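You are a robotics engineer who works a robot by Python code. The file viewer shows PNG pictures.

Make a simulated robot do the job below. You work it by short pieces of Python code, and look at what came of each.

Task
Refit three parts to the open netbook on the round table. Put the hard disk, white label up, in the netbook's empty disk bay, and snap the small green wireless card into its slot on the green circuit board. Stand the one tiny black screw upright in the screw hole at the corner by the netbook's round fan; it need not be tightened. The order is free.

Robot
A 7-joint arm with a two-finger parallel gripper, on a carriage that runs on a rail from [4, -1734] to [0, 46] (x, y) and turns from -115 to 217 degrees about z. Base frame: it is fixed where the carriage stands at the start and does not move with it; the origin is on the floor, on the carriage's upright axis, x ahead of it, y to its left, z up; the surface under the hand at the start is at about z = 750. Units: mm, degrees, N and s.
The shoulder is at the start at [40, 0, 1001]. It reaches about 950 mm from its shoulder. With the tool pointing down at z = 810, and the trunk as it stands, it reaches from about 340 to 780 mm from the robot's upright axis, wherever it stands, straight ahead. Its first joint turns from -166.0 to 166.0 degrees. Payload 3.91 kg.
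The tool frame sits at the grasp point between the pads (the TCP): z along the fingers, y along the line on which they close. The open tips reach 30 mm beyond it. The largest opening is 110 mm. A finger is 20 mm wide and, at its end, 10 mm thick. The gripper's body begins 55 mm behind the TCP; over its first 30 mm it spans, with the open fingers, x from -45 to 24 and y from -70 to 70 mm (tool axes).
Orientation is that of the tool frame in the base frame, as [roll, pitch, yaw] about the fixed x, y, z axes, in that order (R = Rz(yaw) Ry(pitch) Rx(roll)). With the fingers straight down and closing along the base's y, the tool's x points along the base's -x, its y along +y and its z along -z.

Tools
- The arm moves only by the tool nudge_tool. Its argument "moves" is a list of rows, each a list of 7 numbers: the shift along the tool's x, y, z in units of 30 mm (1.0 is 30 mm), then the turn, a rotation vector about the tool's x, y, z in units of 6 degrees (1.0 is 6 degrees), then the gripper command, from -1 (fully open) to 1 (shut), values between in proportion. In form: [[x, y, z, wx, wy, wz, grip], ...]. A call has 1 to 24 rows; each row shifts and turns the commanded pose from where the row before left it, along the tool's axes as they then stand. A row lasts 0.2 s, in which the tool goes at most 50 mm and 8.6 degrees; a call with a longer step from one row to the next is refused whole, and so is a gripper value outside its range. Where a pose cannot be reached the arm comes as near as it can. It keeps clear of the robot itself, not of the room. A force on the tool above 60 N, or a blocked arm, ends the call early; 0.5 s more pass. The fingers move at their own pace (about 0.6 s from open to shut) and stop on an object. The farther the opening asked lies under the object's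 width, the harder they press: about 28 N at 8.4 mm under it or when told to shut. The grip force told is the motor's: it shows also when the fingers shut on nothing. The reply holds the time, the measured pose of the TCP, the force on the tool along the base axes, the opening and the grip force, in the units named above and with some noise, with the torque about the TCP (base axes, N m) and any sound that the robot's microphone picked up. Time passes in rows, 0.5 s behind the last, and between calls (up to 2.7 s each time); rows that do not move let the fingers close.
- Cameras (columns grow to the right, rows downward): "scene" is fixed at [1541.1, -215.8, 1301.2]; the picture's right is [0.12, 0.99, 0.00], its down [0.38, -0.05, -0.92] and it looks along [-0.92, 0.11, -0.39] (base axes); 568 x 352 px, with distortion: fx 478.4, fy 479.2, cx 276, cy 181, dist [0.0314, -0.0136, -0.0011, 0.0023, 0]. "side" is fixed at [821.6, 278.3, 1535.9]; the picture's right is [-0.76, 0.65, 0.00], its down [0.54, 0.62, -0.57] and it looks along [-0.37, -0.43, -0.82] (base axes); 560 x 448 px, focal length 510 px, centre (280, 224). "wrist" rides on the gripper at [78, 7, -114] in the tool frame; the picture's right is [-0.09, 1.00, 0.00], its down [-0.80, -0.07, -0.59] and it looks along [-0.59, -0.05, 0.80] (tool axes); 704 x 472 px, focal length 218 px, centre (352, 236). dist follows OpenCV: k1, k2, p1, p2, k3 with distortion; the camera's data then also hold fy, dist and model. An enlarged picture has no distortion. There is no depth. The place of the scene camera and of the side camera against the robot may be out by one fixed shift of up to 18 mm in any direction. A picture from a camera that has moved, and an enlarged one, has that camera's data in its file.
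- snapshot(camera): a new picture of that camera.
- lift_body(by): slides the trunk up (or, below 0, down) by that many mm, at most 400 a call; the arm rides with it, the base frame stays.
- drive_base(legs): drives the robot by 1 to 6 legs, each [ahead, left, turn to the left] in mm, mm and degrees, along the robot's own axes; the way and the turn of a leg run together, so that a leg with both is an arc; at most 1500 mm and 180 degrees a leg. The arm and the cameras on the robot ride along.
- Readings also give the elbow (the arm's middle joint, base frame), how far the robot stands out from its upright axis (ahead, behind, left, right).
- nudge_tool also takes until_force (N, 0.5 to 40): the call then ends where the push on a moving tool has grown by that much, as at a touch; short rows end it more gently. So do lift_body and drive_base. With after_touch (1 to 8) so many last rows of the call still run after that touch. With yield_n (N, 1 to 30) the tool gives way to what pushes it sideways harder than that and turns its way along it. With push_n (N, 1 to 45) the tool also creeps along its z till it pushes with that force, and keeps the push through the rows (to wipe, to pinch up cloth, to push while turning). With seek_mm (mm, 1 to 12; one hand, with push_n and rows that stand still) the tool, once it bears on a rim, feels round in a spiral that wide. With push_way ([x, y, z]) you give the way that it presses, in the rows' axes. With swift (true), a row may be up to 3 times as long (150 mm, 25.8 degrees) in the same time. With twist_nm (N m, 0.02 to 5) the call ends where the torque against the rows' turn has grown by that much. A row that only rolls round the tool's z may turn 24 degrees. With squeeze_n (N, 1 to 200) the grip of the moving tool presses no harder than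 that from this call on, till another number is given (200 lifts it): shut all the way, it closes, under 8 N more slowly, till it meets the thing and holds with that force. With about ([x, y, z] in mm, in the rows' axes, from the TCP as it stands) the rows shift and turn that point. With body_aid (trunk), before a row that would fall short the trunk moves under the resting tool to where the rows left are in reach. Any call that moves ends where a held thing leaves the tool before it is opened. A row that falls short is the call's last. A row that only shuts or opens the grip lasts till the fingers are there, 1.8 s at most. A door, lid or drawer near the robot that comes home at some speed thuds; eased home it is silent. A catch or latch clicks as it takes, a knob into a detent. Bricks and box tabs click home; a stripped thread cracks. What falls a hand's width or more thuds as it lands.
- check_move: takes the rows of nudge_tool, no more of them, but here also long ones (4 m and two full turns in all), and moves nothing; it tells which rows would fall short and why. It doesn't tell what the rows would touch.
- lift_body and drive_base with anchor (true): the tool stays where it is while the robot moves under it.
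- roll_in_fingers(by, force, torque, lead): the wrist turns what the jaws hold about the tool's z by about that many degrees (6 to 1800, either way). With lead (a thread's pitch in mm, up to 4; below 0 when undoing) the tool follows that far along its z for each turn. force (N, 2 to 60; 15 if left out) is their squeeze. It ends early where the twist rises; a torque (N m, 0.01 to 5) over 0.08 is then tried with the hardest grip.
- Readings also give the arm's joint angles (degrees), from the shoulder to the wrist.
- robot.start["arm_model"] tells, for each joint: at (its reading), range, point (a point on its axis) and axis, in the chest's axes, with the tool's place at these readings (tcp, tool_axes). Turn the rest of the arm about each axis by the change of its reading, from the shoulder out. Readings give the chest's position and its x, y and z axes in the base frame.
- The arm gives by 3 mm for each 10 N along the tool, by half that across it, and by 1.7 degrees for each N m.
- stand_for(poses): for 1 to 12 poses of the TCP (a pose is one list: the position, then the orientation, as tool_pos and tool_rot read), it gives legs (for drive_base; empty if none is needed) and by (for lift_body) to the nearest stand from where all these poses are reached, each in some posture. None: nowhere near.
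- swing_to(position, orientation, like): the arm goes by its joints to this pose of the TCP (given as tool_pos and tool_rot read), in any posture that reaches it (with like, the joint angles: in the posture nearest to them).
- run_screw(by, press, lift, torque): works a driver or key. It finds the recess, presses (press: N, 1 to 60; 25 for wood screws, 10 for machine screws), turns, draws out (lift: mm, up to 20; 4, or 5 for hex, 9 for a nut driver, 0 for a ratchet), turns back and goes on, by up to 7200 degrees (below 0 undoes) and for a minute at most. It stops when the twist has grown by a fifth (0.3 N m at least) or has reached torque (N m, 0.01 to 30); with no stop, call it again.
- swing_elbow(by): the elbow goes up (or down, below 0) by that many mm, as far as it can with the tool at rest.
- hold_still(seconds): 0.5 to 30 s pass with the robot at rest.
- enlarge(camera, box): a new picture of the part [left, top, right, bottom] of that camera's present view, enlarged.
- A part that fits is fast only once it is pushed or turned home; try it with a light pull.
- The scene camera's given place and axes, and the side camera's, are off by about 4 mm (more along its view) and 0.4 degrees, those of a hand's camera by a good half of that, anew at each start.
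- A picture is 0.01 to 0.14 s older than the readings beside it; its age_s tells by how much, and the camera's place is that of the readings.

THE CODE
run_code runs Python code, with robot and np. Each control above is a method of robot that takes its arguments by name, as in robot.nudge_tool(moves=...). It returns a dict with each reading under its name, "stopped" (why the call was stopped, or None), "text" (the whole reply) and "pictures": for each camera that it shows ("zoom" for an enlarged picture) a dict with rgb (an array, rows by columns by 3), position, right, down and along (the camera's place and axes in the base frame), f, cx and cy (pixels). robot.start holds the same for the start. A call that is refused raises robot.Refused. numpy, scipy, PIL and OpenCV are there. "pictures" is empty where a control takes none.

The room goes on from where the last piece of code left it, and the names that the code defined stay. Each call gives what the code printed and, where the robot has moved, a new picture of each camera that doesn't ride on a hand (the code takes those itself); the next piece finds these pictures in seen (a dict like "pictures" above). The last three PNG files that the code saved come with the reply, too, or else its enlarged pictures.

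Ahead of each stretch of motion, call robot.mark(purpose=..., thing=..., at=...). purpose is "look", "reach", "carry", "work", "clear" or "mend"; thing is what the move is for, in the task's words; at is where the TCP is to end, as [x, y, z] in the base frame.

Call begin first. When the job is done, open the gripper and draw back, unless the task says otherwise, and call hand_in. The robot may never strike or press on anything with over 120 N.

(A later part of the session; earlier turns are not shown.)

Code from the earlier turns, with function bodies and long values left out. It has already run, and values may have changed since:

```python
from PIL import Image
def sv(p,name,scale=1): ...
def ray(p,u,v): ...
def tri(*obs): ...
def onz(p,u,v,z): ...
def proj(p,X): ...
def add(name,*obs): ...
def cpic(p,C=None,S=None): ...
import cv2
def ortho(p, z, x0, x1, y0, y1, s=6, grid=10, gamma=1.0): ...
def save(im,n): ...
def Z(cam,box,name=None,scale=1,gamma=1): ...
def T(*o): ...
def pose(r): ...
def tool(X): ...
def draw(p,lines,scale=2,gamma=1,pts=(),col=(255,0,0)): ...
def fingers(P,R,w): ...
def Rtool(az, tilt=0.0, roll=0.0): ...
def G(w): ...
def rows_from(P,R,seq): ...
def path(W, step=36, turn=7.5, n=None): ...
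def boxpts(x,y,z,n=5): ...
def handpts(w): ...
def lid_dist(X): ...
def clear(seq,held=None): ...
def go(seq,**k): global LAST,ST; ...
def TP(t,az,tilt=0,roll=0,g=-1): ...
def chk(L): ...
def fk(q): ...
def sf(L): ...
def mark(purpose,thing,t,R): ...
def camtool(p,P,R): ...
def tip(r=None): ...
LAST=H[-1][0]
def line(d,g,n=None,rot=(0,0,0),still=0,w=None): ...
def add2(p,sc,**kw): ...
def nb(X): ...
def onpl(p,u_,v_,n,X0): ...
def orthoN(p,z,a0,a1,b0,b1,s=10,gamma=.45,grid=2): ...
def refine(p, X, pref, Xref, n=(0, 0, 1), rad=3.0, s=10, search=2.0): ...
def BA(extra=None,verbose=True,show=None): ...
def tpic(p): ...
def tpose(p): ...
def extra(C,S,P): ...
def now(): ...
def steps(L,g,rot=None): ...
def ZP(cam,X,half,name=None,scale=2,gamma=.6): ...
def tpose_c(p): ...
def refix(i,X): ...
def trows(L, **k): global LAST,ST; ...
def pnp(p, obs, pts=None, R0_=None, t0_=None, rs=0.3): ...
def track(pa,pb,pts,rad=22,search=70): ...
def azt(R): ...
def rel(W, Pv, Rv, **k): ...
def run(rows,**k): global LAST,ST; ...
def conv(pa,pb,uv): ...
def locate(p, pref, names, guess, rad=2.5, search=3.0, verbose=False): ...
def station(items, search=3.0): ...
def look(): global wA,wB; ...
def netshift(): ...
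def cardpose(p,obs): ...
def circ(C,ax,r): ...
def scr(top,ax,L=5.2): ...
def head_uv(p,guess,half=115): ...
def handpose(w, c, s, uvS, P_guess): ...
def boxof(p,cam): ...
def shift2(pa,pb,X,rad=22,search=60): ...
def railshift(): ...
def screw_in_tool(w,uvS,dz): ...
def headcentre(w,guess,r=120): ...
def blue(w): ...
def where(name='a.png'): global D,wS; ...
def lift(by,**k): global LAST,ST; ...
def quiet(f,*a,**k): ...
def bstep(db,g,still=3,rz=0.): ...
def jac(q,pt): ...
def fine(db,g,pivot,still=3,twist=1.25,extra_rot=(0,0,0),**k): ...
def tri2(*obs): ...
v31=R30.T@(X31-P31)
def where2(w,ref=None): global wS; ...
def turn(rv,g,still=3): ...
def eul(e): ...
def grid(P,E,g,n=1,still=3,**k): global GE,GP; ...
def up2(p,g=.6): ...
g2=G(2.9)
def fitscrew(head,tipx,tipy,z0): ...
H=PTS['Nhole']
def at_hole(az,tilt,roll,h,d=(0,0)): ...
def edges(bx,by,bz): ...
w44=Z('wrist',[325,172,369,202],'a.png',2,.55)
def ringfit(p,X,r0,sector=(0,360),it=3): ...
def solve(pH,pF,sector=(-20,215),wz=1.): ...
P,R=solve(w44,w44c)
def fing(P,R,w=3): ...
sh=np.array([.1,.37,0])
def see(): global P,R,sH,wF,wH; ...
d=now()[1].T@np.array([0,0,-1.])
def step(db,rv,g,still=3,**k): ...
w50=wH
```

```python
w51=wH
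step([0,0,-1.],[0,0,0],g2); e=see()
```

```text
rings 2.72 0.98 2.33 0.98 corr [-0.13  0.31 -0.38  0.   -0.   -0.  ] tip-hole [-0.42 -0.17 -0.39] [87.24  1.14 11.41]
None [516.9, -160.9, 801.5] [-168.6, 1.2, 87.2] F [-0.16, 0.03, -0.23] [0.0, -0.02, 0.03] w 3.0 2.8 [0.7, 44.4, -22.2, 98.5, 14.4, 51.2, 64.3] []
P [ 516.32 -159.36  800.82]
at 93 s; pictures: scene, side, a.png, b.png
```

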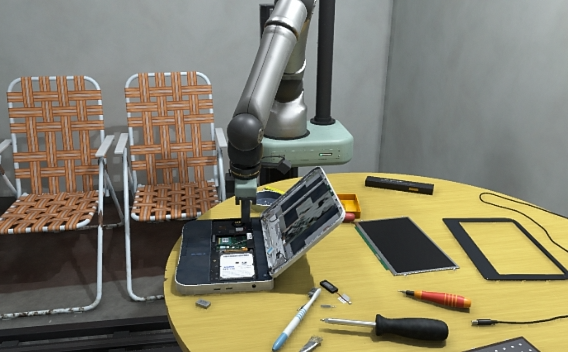

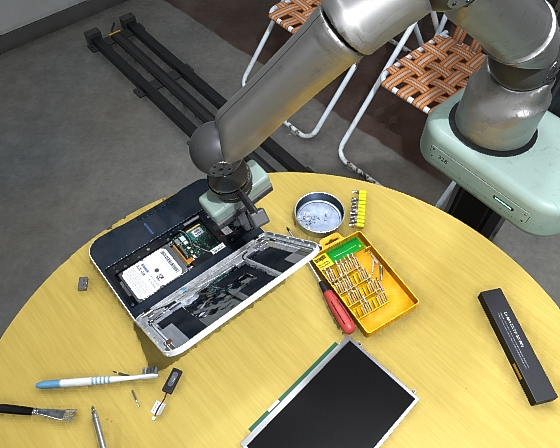

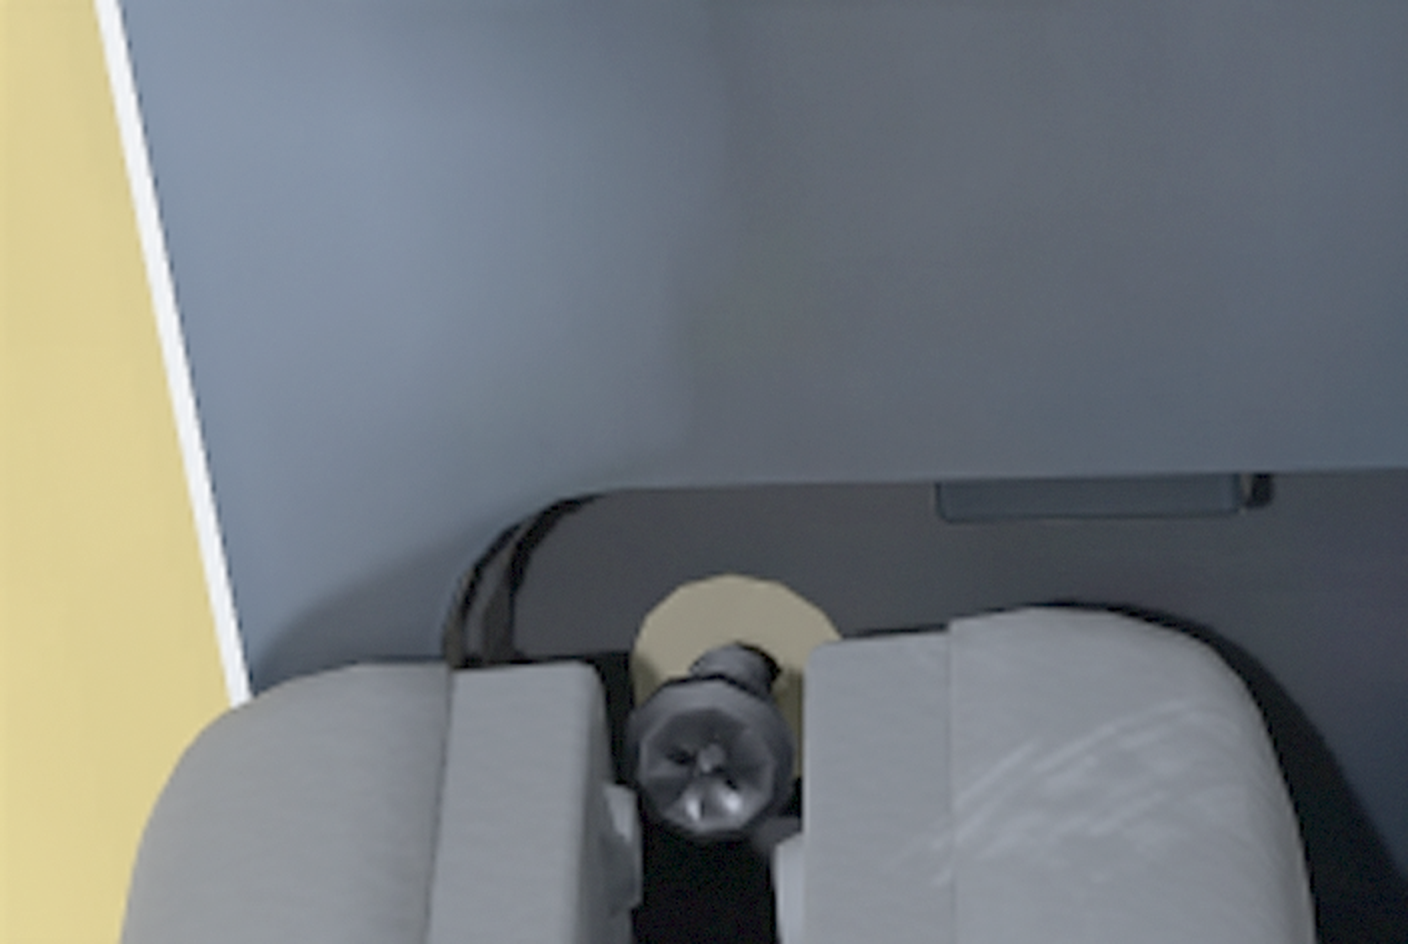

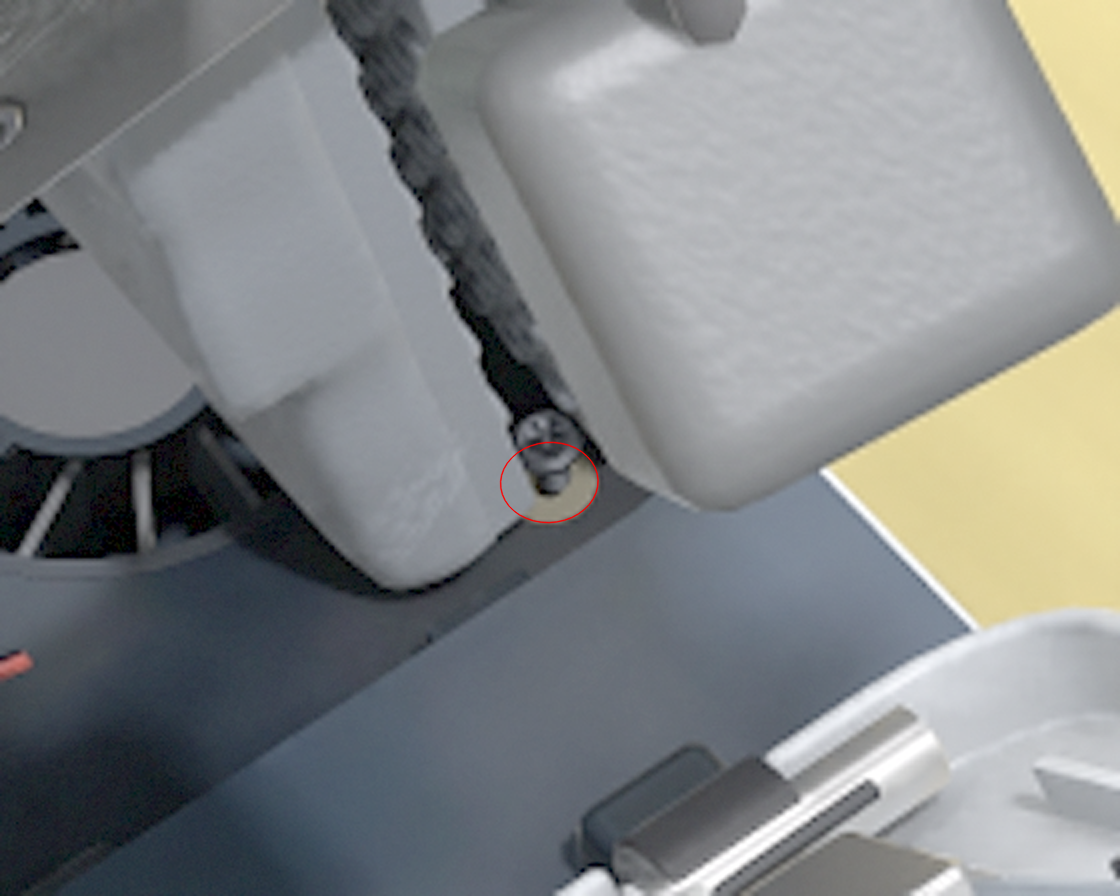

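```python
step([0,0,-.6],[0,0,0],g2); e=see()
```

```text
rings 2.72 1.0 2.33 0.98 corr [-0.13  0.3  -0.44  0.   -0.   -0.  ] tip-hole [-0.41 -0.19 -0.47] [87.23  1.11 11.44]
None [516.9, -160.9, 801.4] [-168.6, 1.2, 87.2] F [-0.24, -0.53, 2.75] [0.03, 0.01, -0.02] w 3.0 2.9 [0.7, 44.4, -22.2, 98.4, 14.4, 51.2, 64.2] []
P [ 516.36 -159.39  800.73]
at 94 s; pictures: scene, side, a.png, b.png
```

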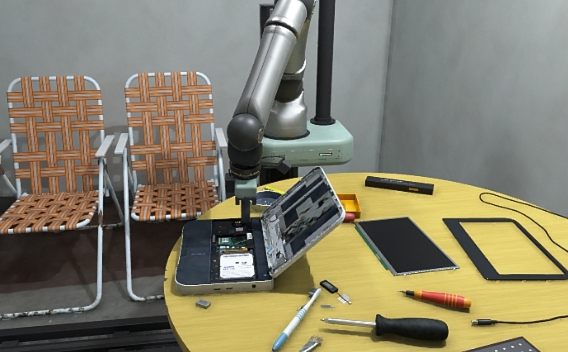

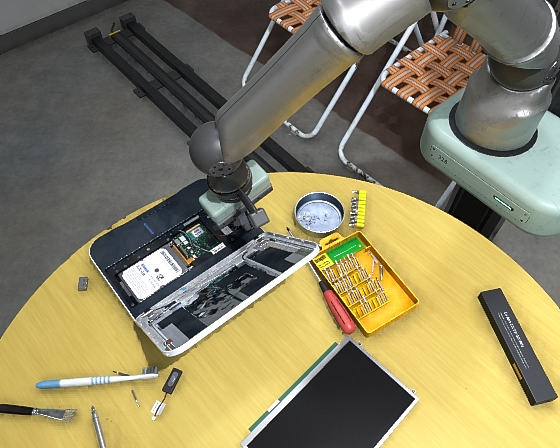

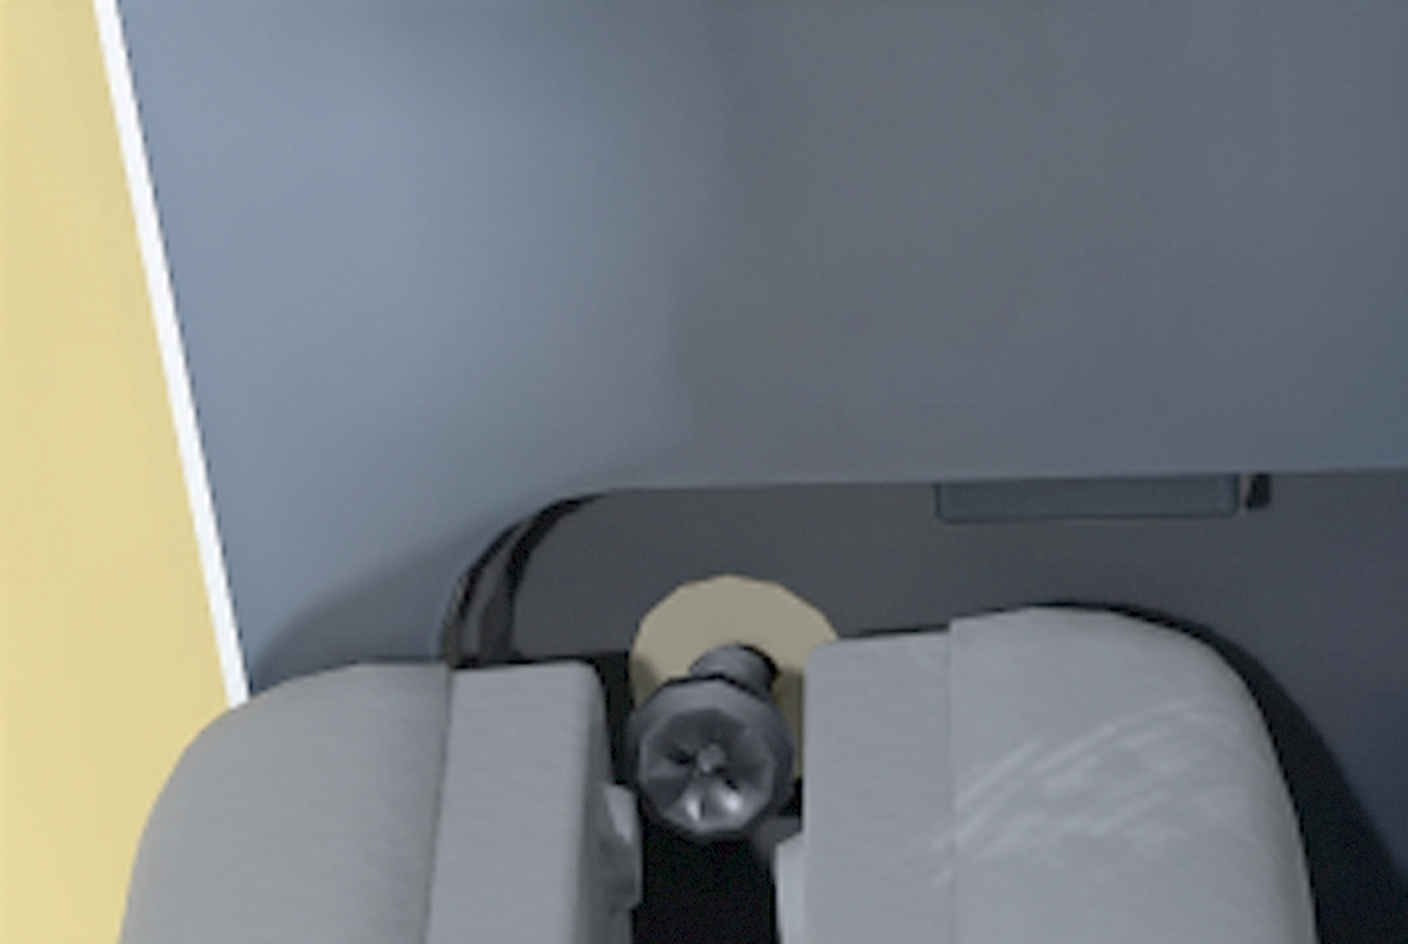

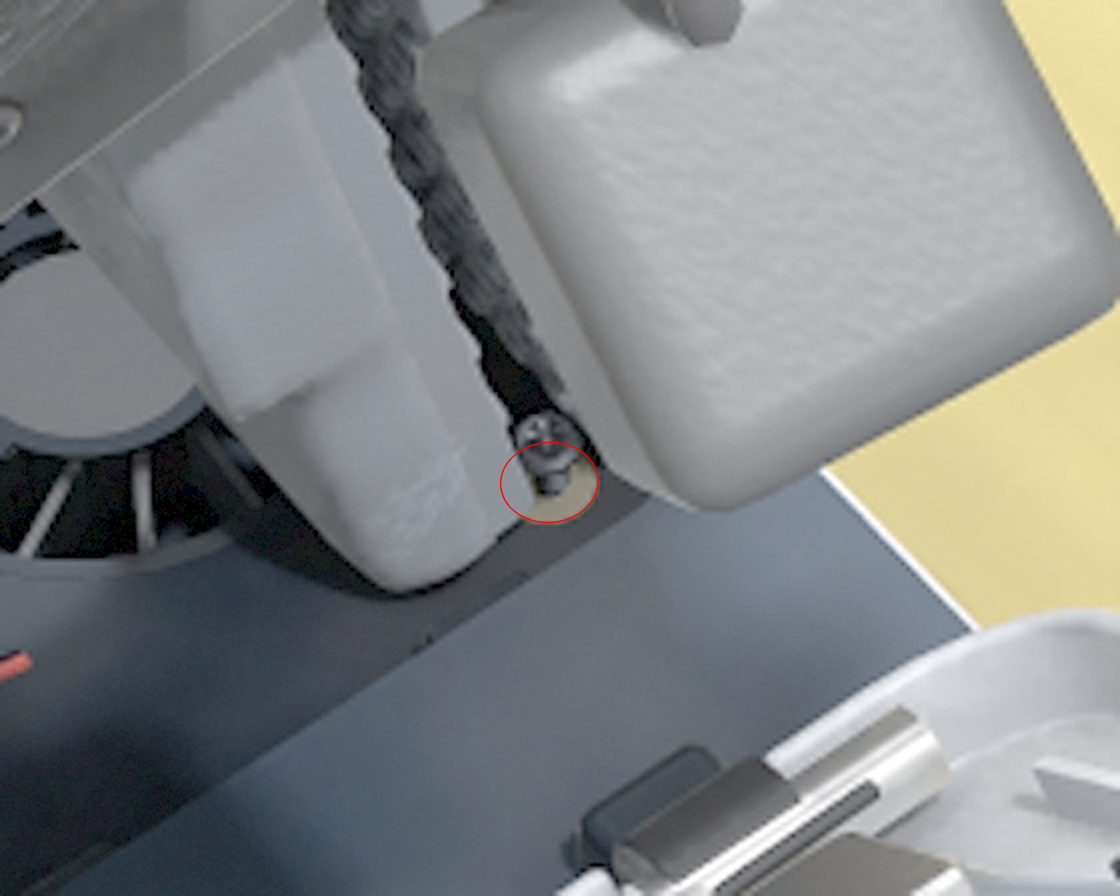

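```python
def avg(cam,box,n=6):
    ps=[Z(cam,box) for i in range(n)]; p=dict(ps[0]); p['rgb']=np.mean([x['rgb'] for x in ps],0).astype(np.float32); return p
def crop(p,x0=285,y0=275,w=150,h=150,s=5,g=.45):
    a=p['rgb'][y0:y0+h,x0:x0+w].astype(np.float32); return (255*(np.clip(cv2.resize(a,None,fx=s,fy=s,interpolation=cv2.INTER_CUBIC),0,255)/255)**g).astype(np.uint8)
w52=avg('wrist',[325,172,369,202])
Image.fromarray(np.vstack([np.hstack([crop(w44),crop(w50)]),np.hstack([crop(w51),crop(w52)])])).save('a.png')
c=ZP('scene',H+[0,-5,14],17)
Image.fromarray(draw(c,fing(P+sh,R),3,.5,pts=[P+sh+R@(v31+[0,-3.5,0])])).save('b.png')
print(LAST['clock'])
```

```text
94.1
at 94 s; pictures: a.png, b.png
```

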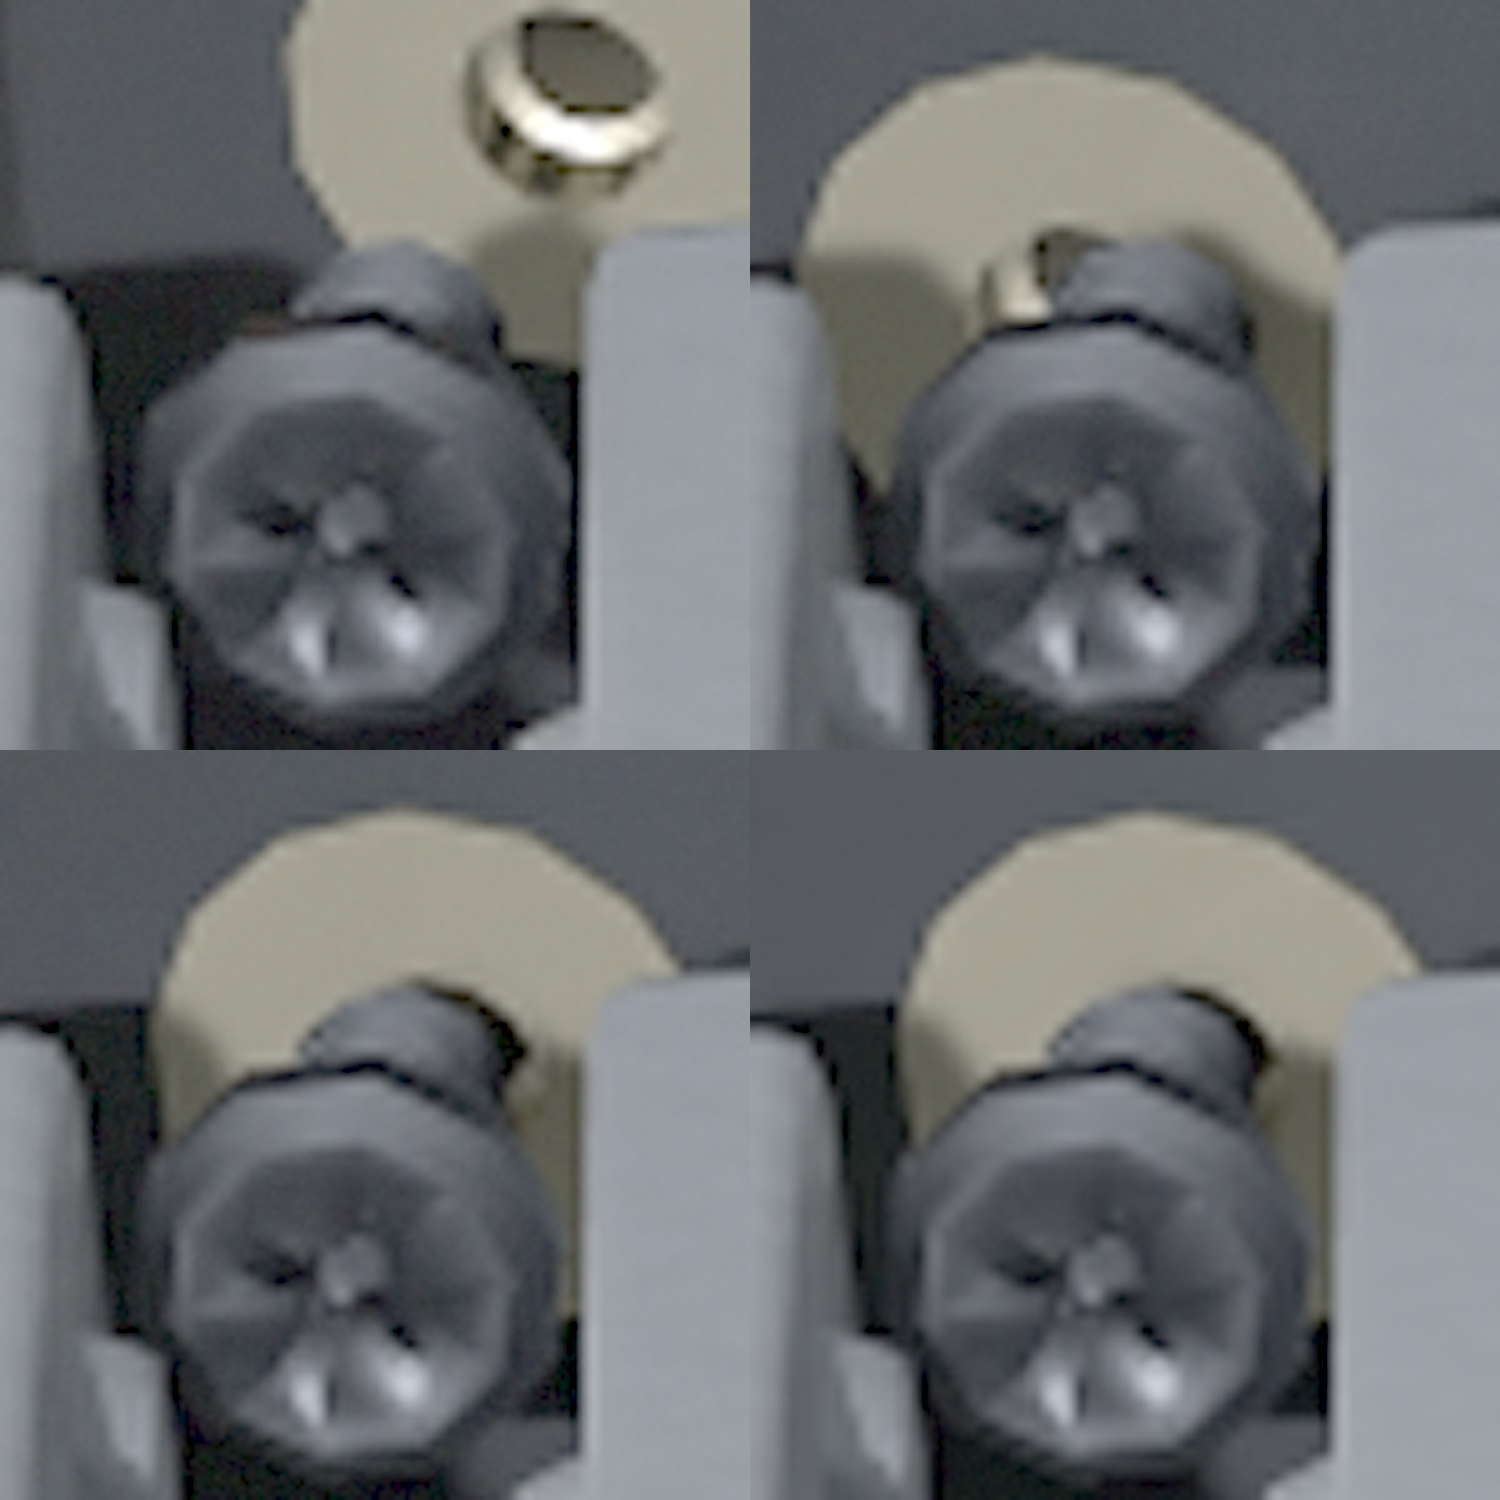

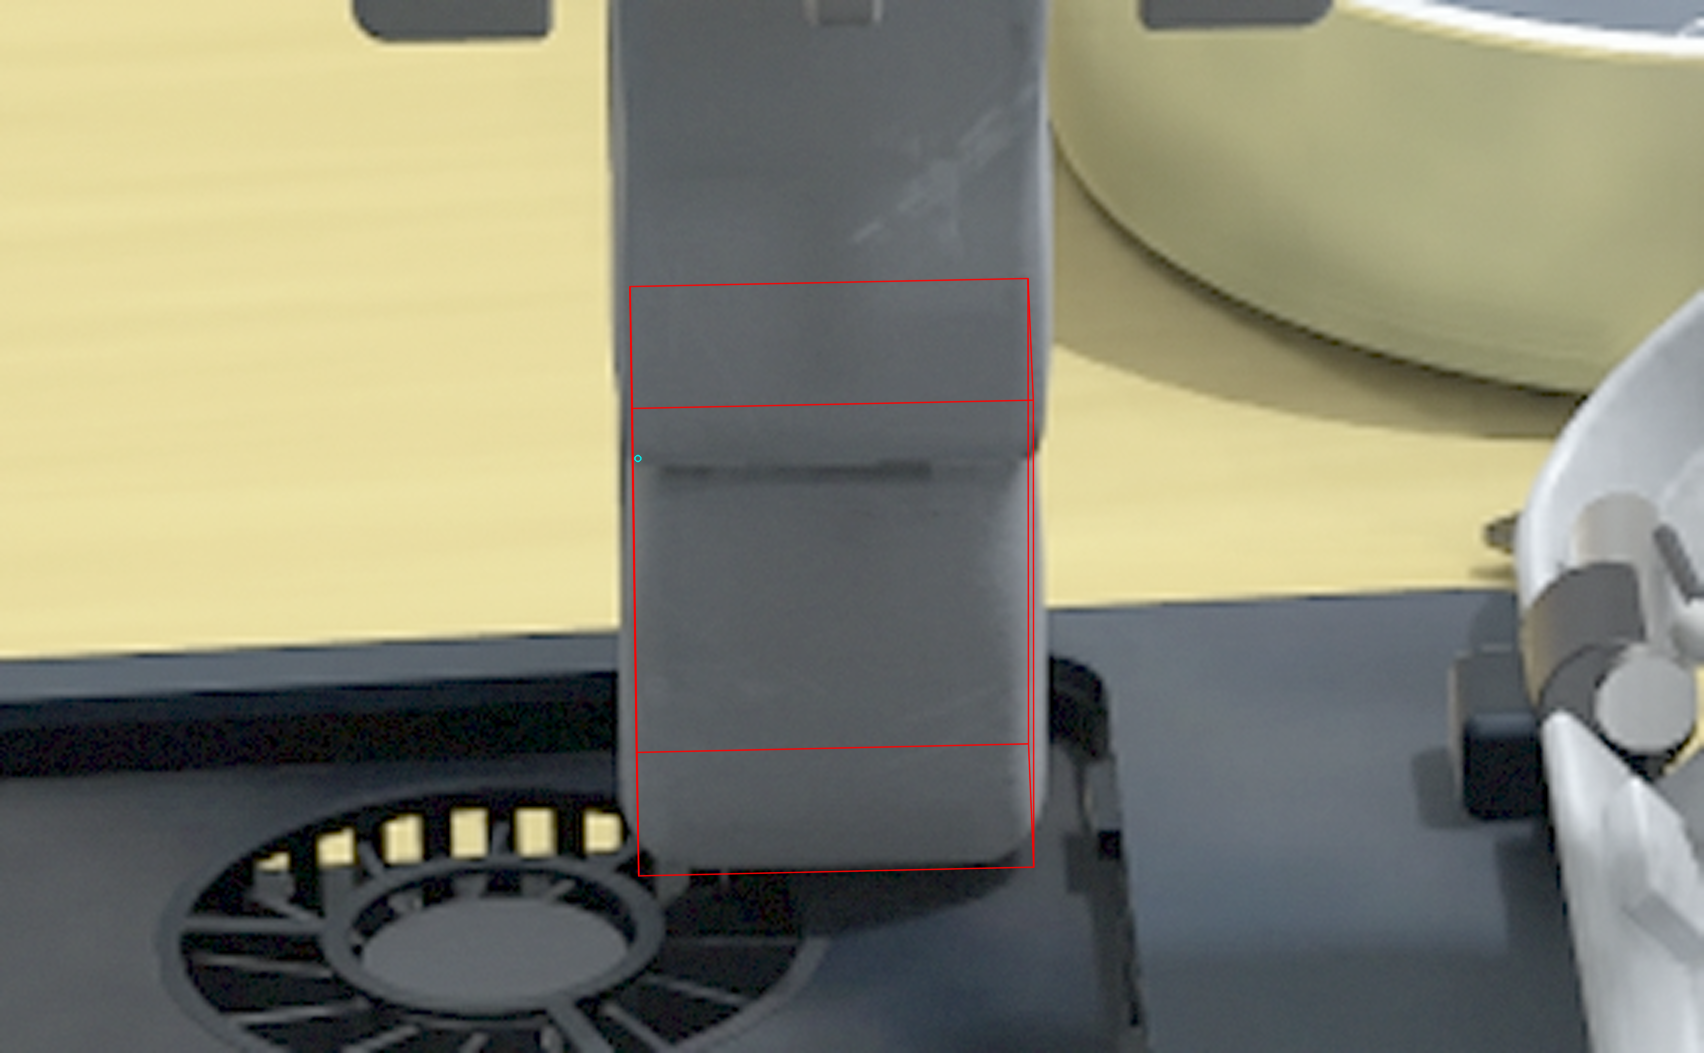

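```python
step([0,0,.7],[-.5,0,0],g2); e=see()
w53=avg('wrist',[325,172,369,202],4)
Image.fromarray(np.hstack([crop(w52),crop(w53)])).save('c.png')
```

```text
rings 2.7 1.0 2.31 0.98 corr [ 0.36 -0.15  1.11 -0.   -0.   -0.01] tip-hole [-0.33 -0.1  -0.36] [87.19  0.6  10.97]
None [516.6, -161.1, 801.5] [-169.2, 0.7, 87.2] F [-1.05, -0.45, 2.44] [-0.01, 0.06, 0.0] w 3.0 3.3 [1.2, 44.2, -21.9, 98.8, 14.8, 50.8, 63.7] []
P [ 516.14 -159.6   800.83]
at 95 s; pictures: scene, side, a.png, b.png, c.png
```

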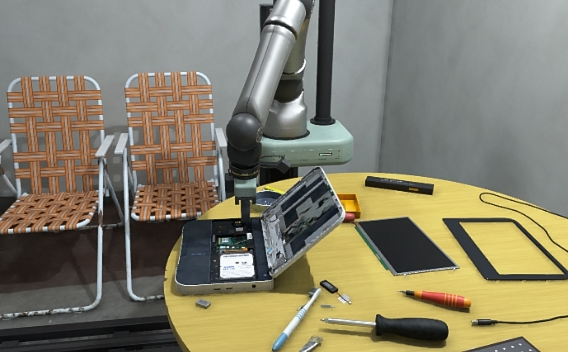

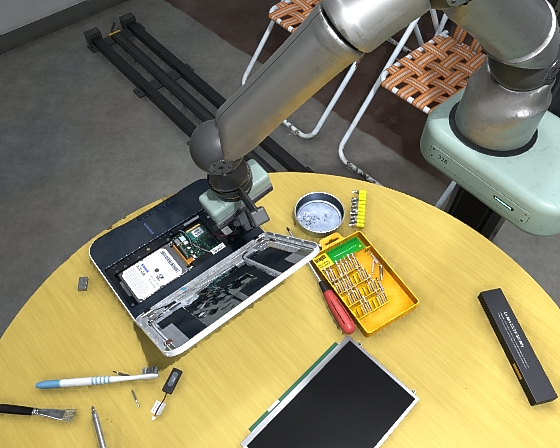

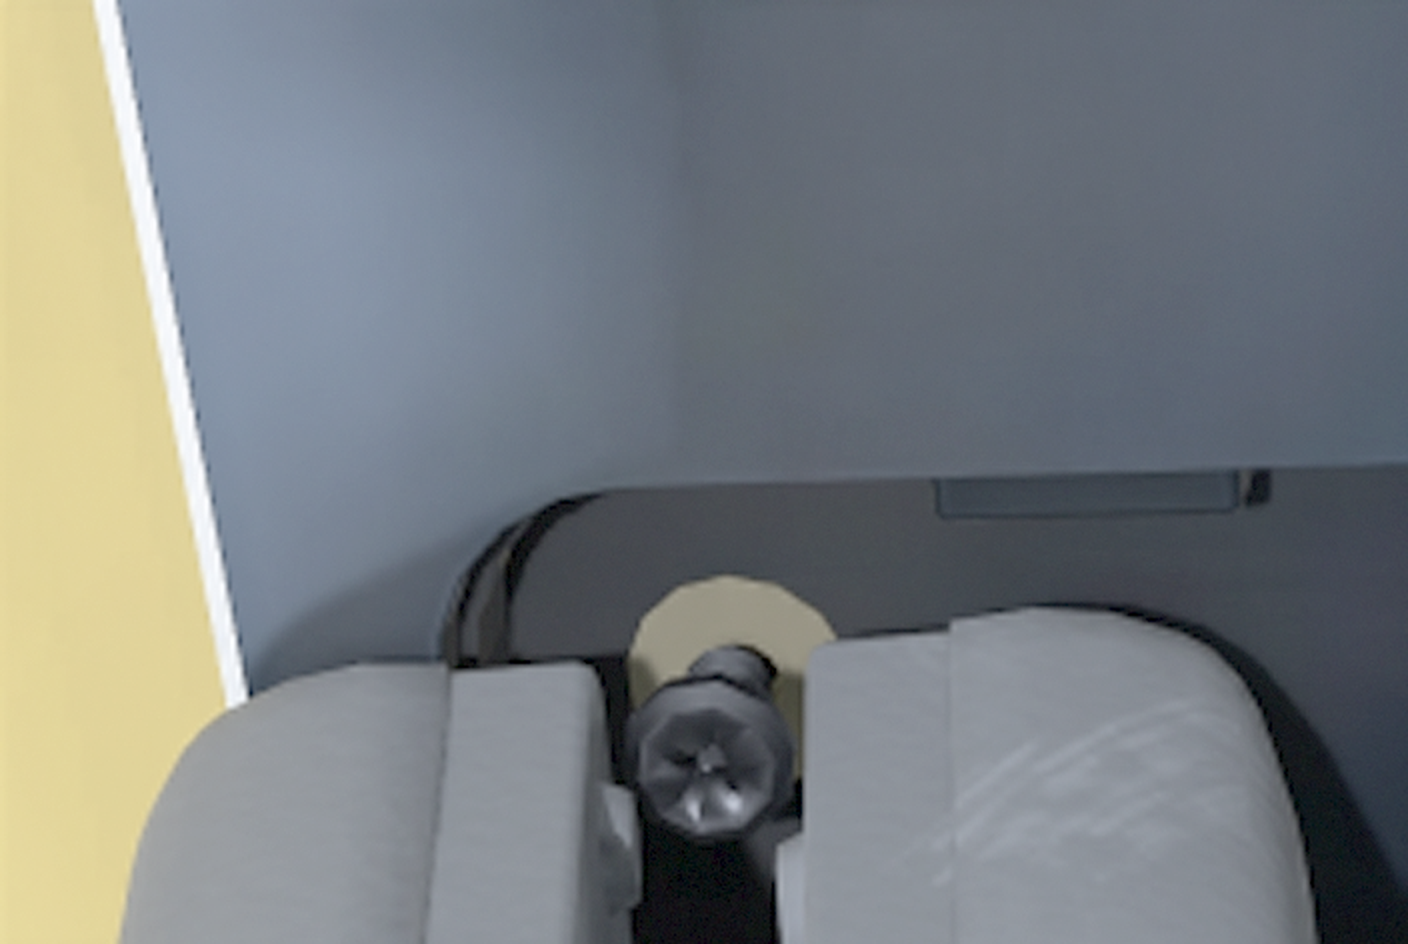

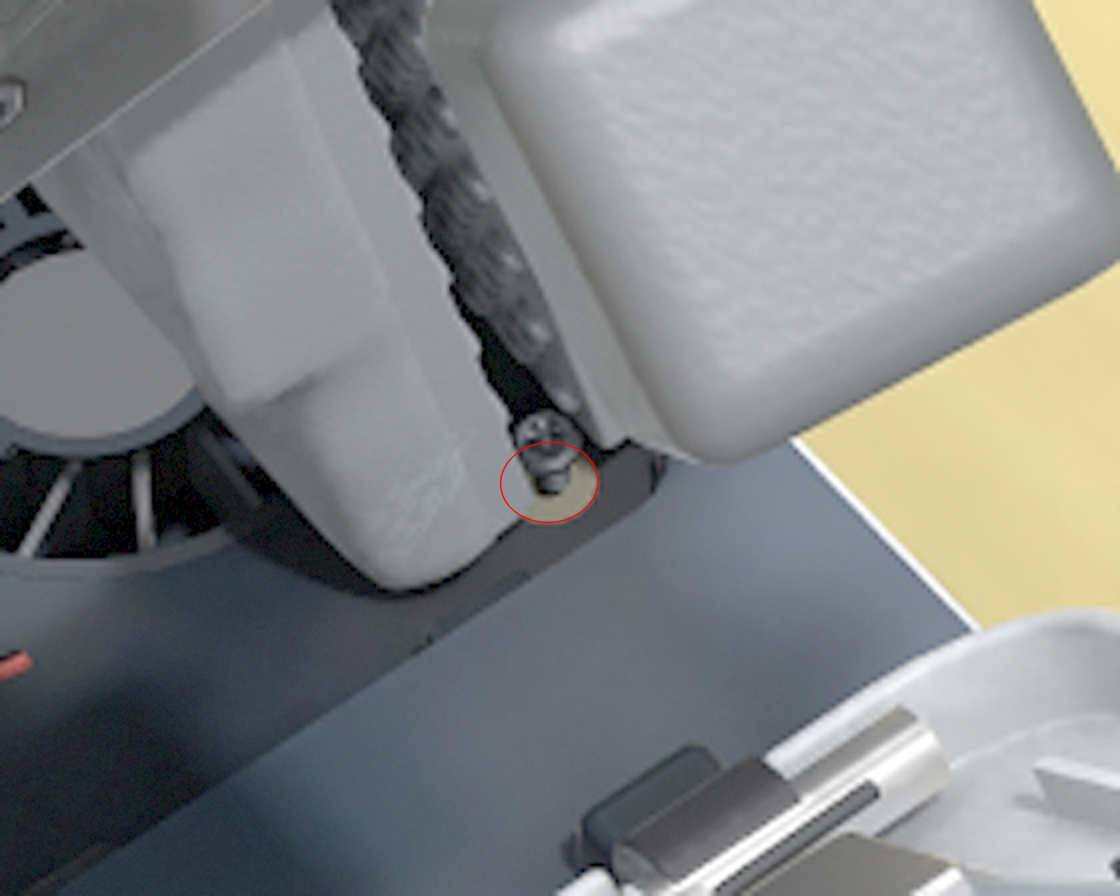

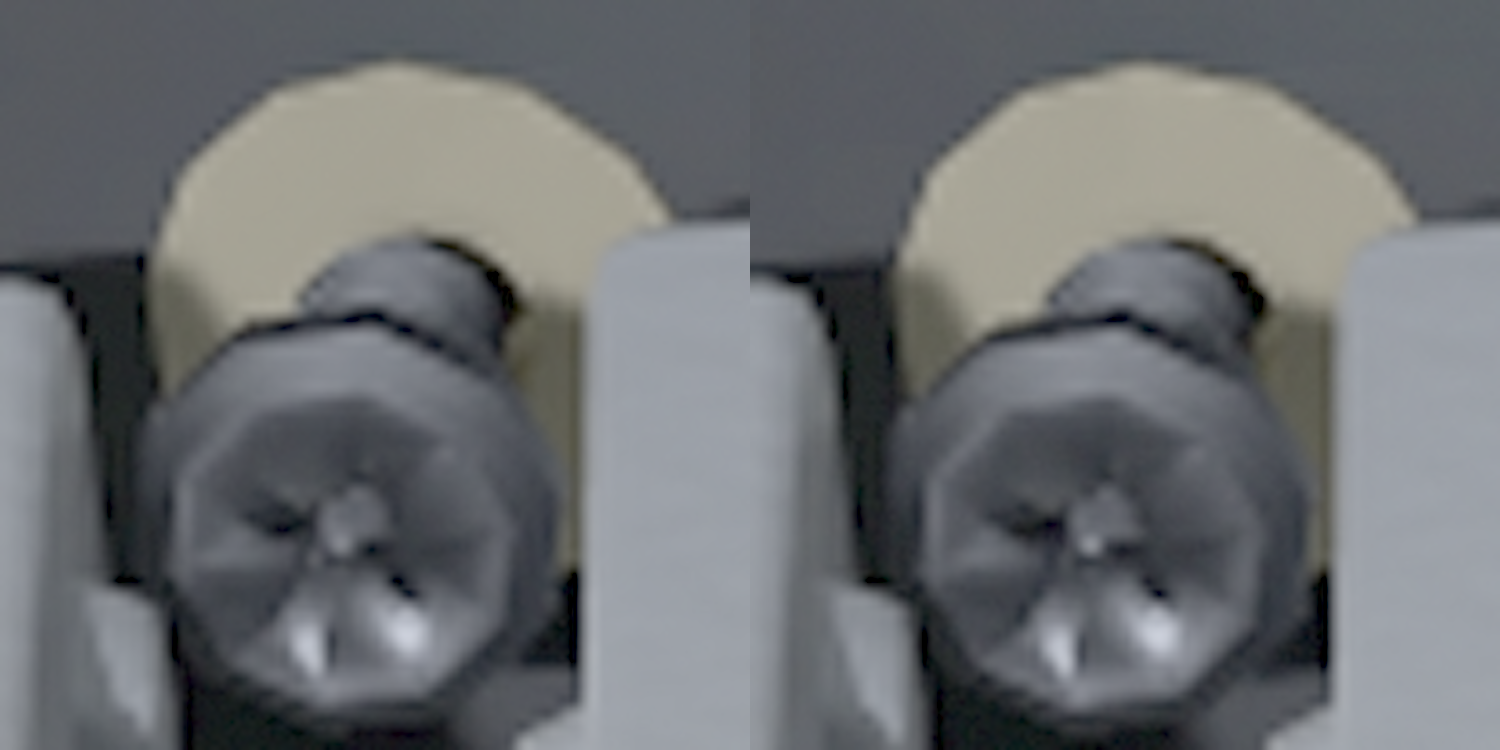

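```python
step([0,0,.45],[0,-.25,0],g2); e=see()
w54=avg('wrist',[325,172,369,202],4)
Image.fromarray(np.hstack([crop(w53),crop(w54)])).save('c.png')
```

```text
rings 2.71 0.99 2.32 0.98 corr [ 0.27 -0.83  0.14 -0.    0.    0.02] tip-hole [-0.29 -0.11 -0.38] [87.18  1.1  11.01]
None [516.7, -160.8, 801.5] [-169.0, 1.2, 87.2] F [-0.1, 0.43, 0.63] [0.01, -0.01, -0.02] w 3.0 3.0 [0.8, 44.2, -22.2, 98.9, 14.6, 50.6, 64.1] []
P [ 516.22 -159.32  800.87]
at 96 s; pictures: scene, side, a.png, b.png, c.png
```

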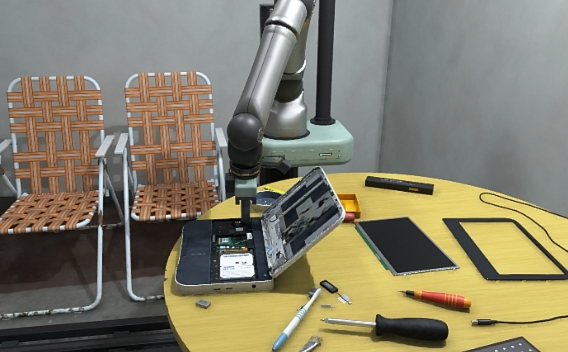

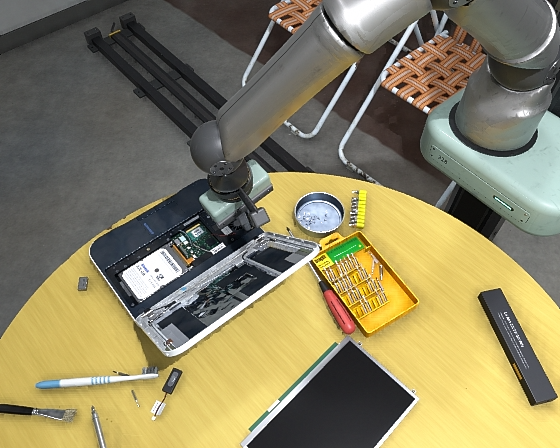

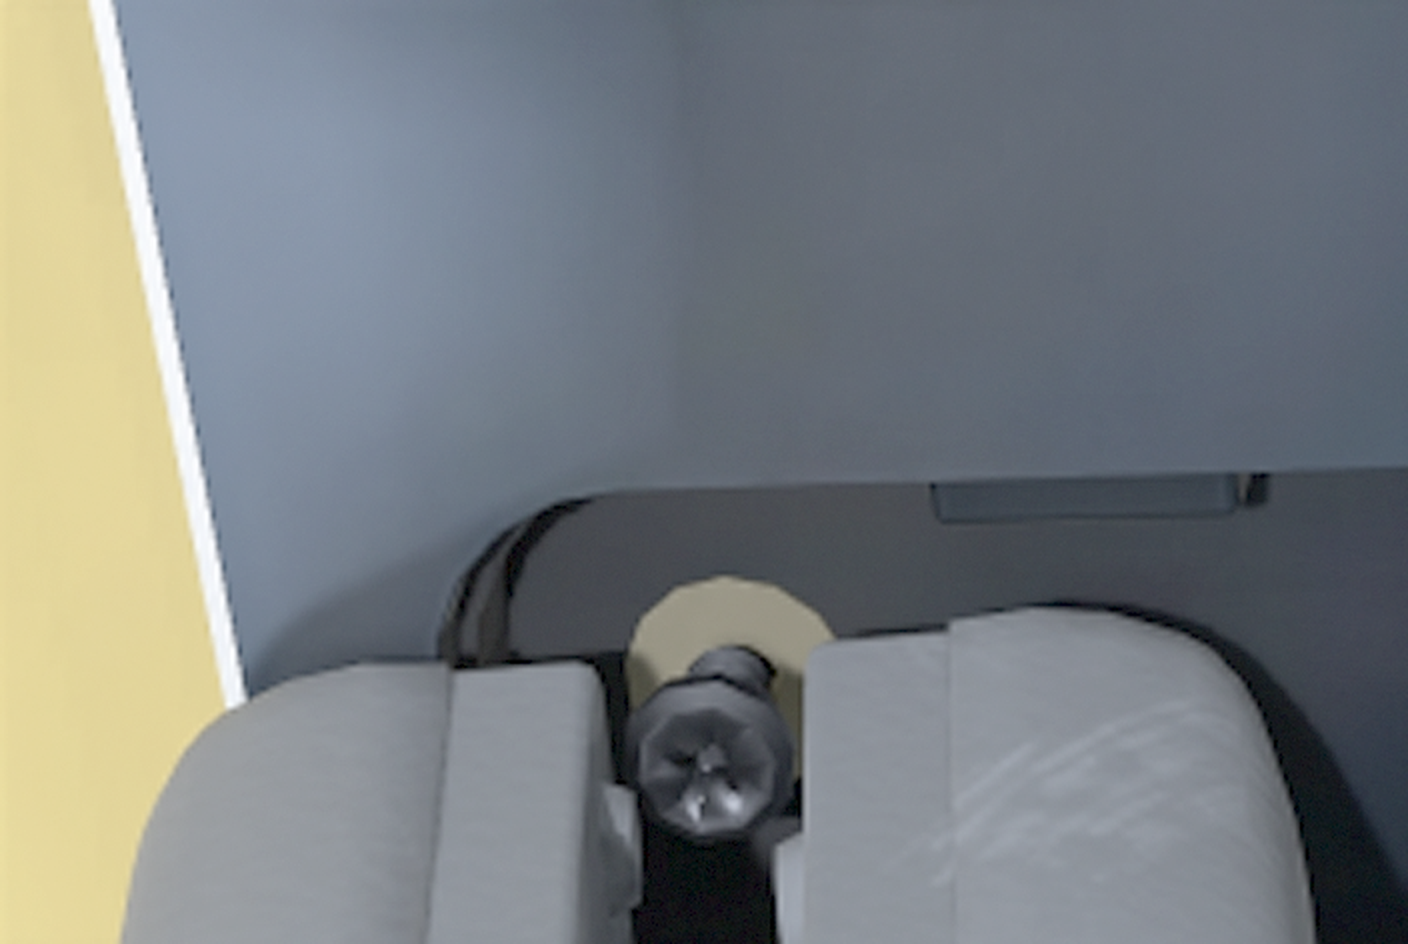

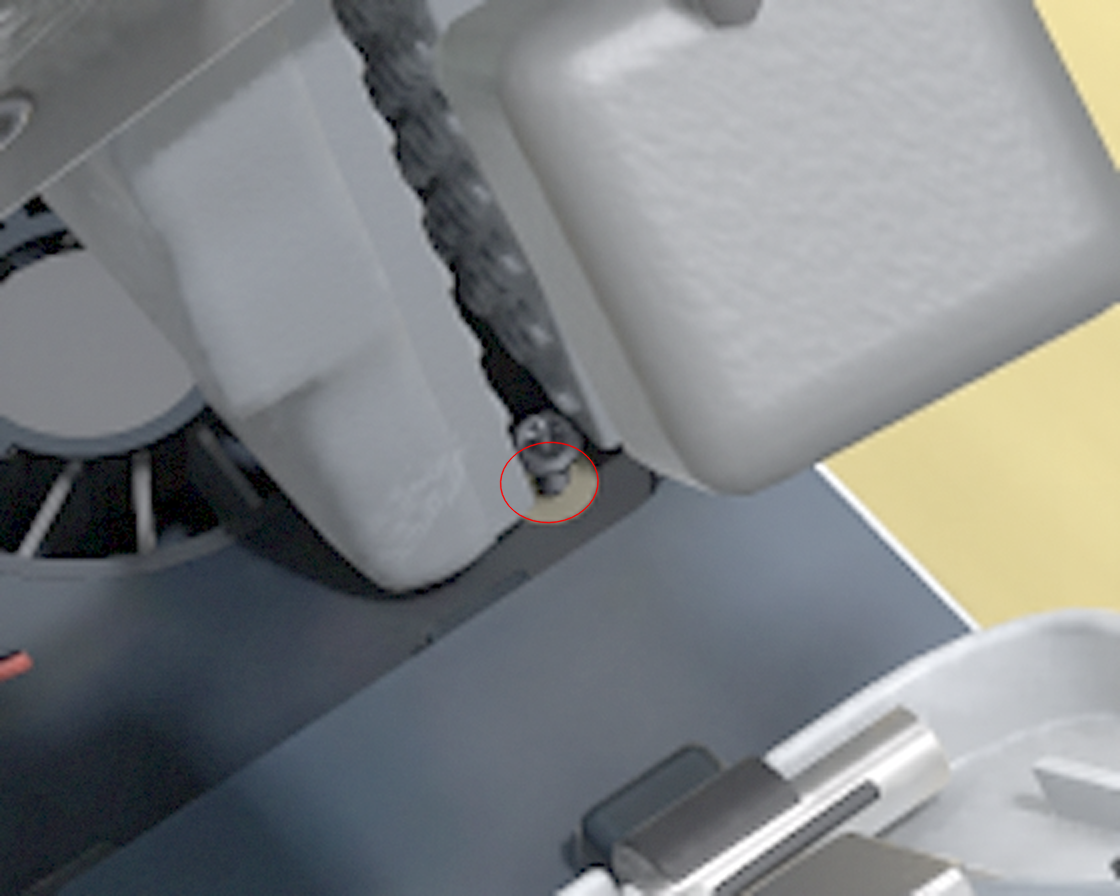

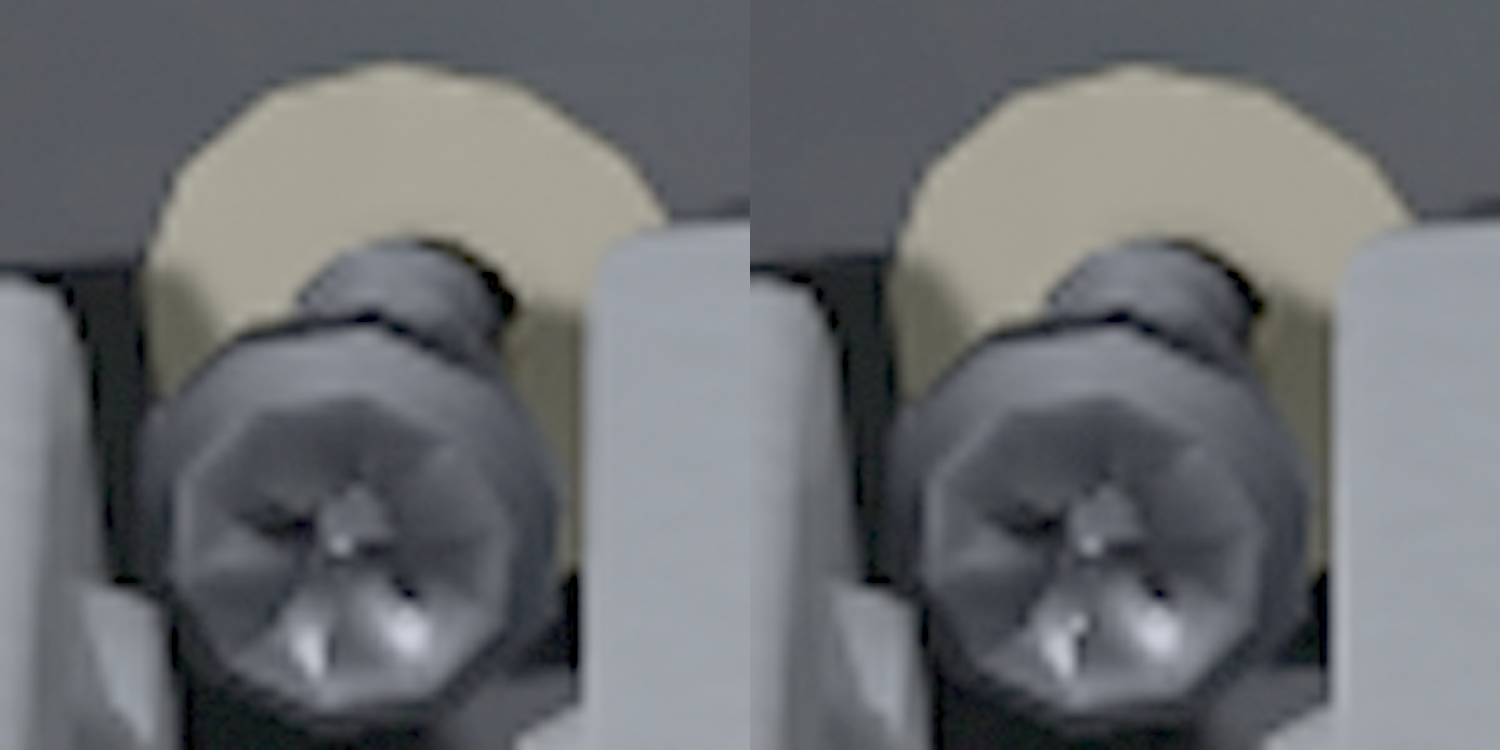

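```python
step([0,0,0],[-.5,0,0],g2,still=2); e=see()
w55=avg('wrist',[325,172,369,202],4)
Image.fromarray(np.hstack([crop(w54),crop(w55)])).save('c.png')
```

```text
rings 2.72 0.97 2.33 0.98 corr [-0.24  0.35 -0.18  0.    0.    0.  ] tip-hole [-0.17 -0.21 -0.36] [87.2   1.17 10.4 ]
None [516.5, -160.8, 801.7] [-169.5, 1.2, 87.2] F [-0.04, -0.08, 0.19] [0.0, 0.01, -0.03] w 3.0 2.7 [0.8, 43.9, -22.1, 99.3, 14.7, 49.9, 64.0] []
P [ 515.99 -159.35  800.95]
at 97 s; pictures: scene, side, a.png, b.png, c.png
```

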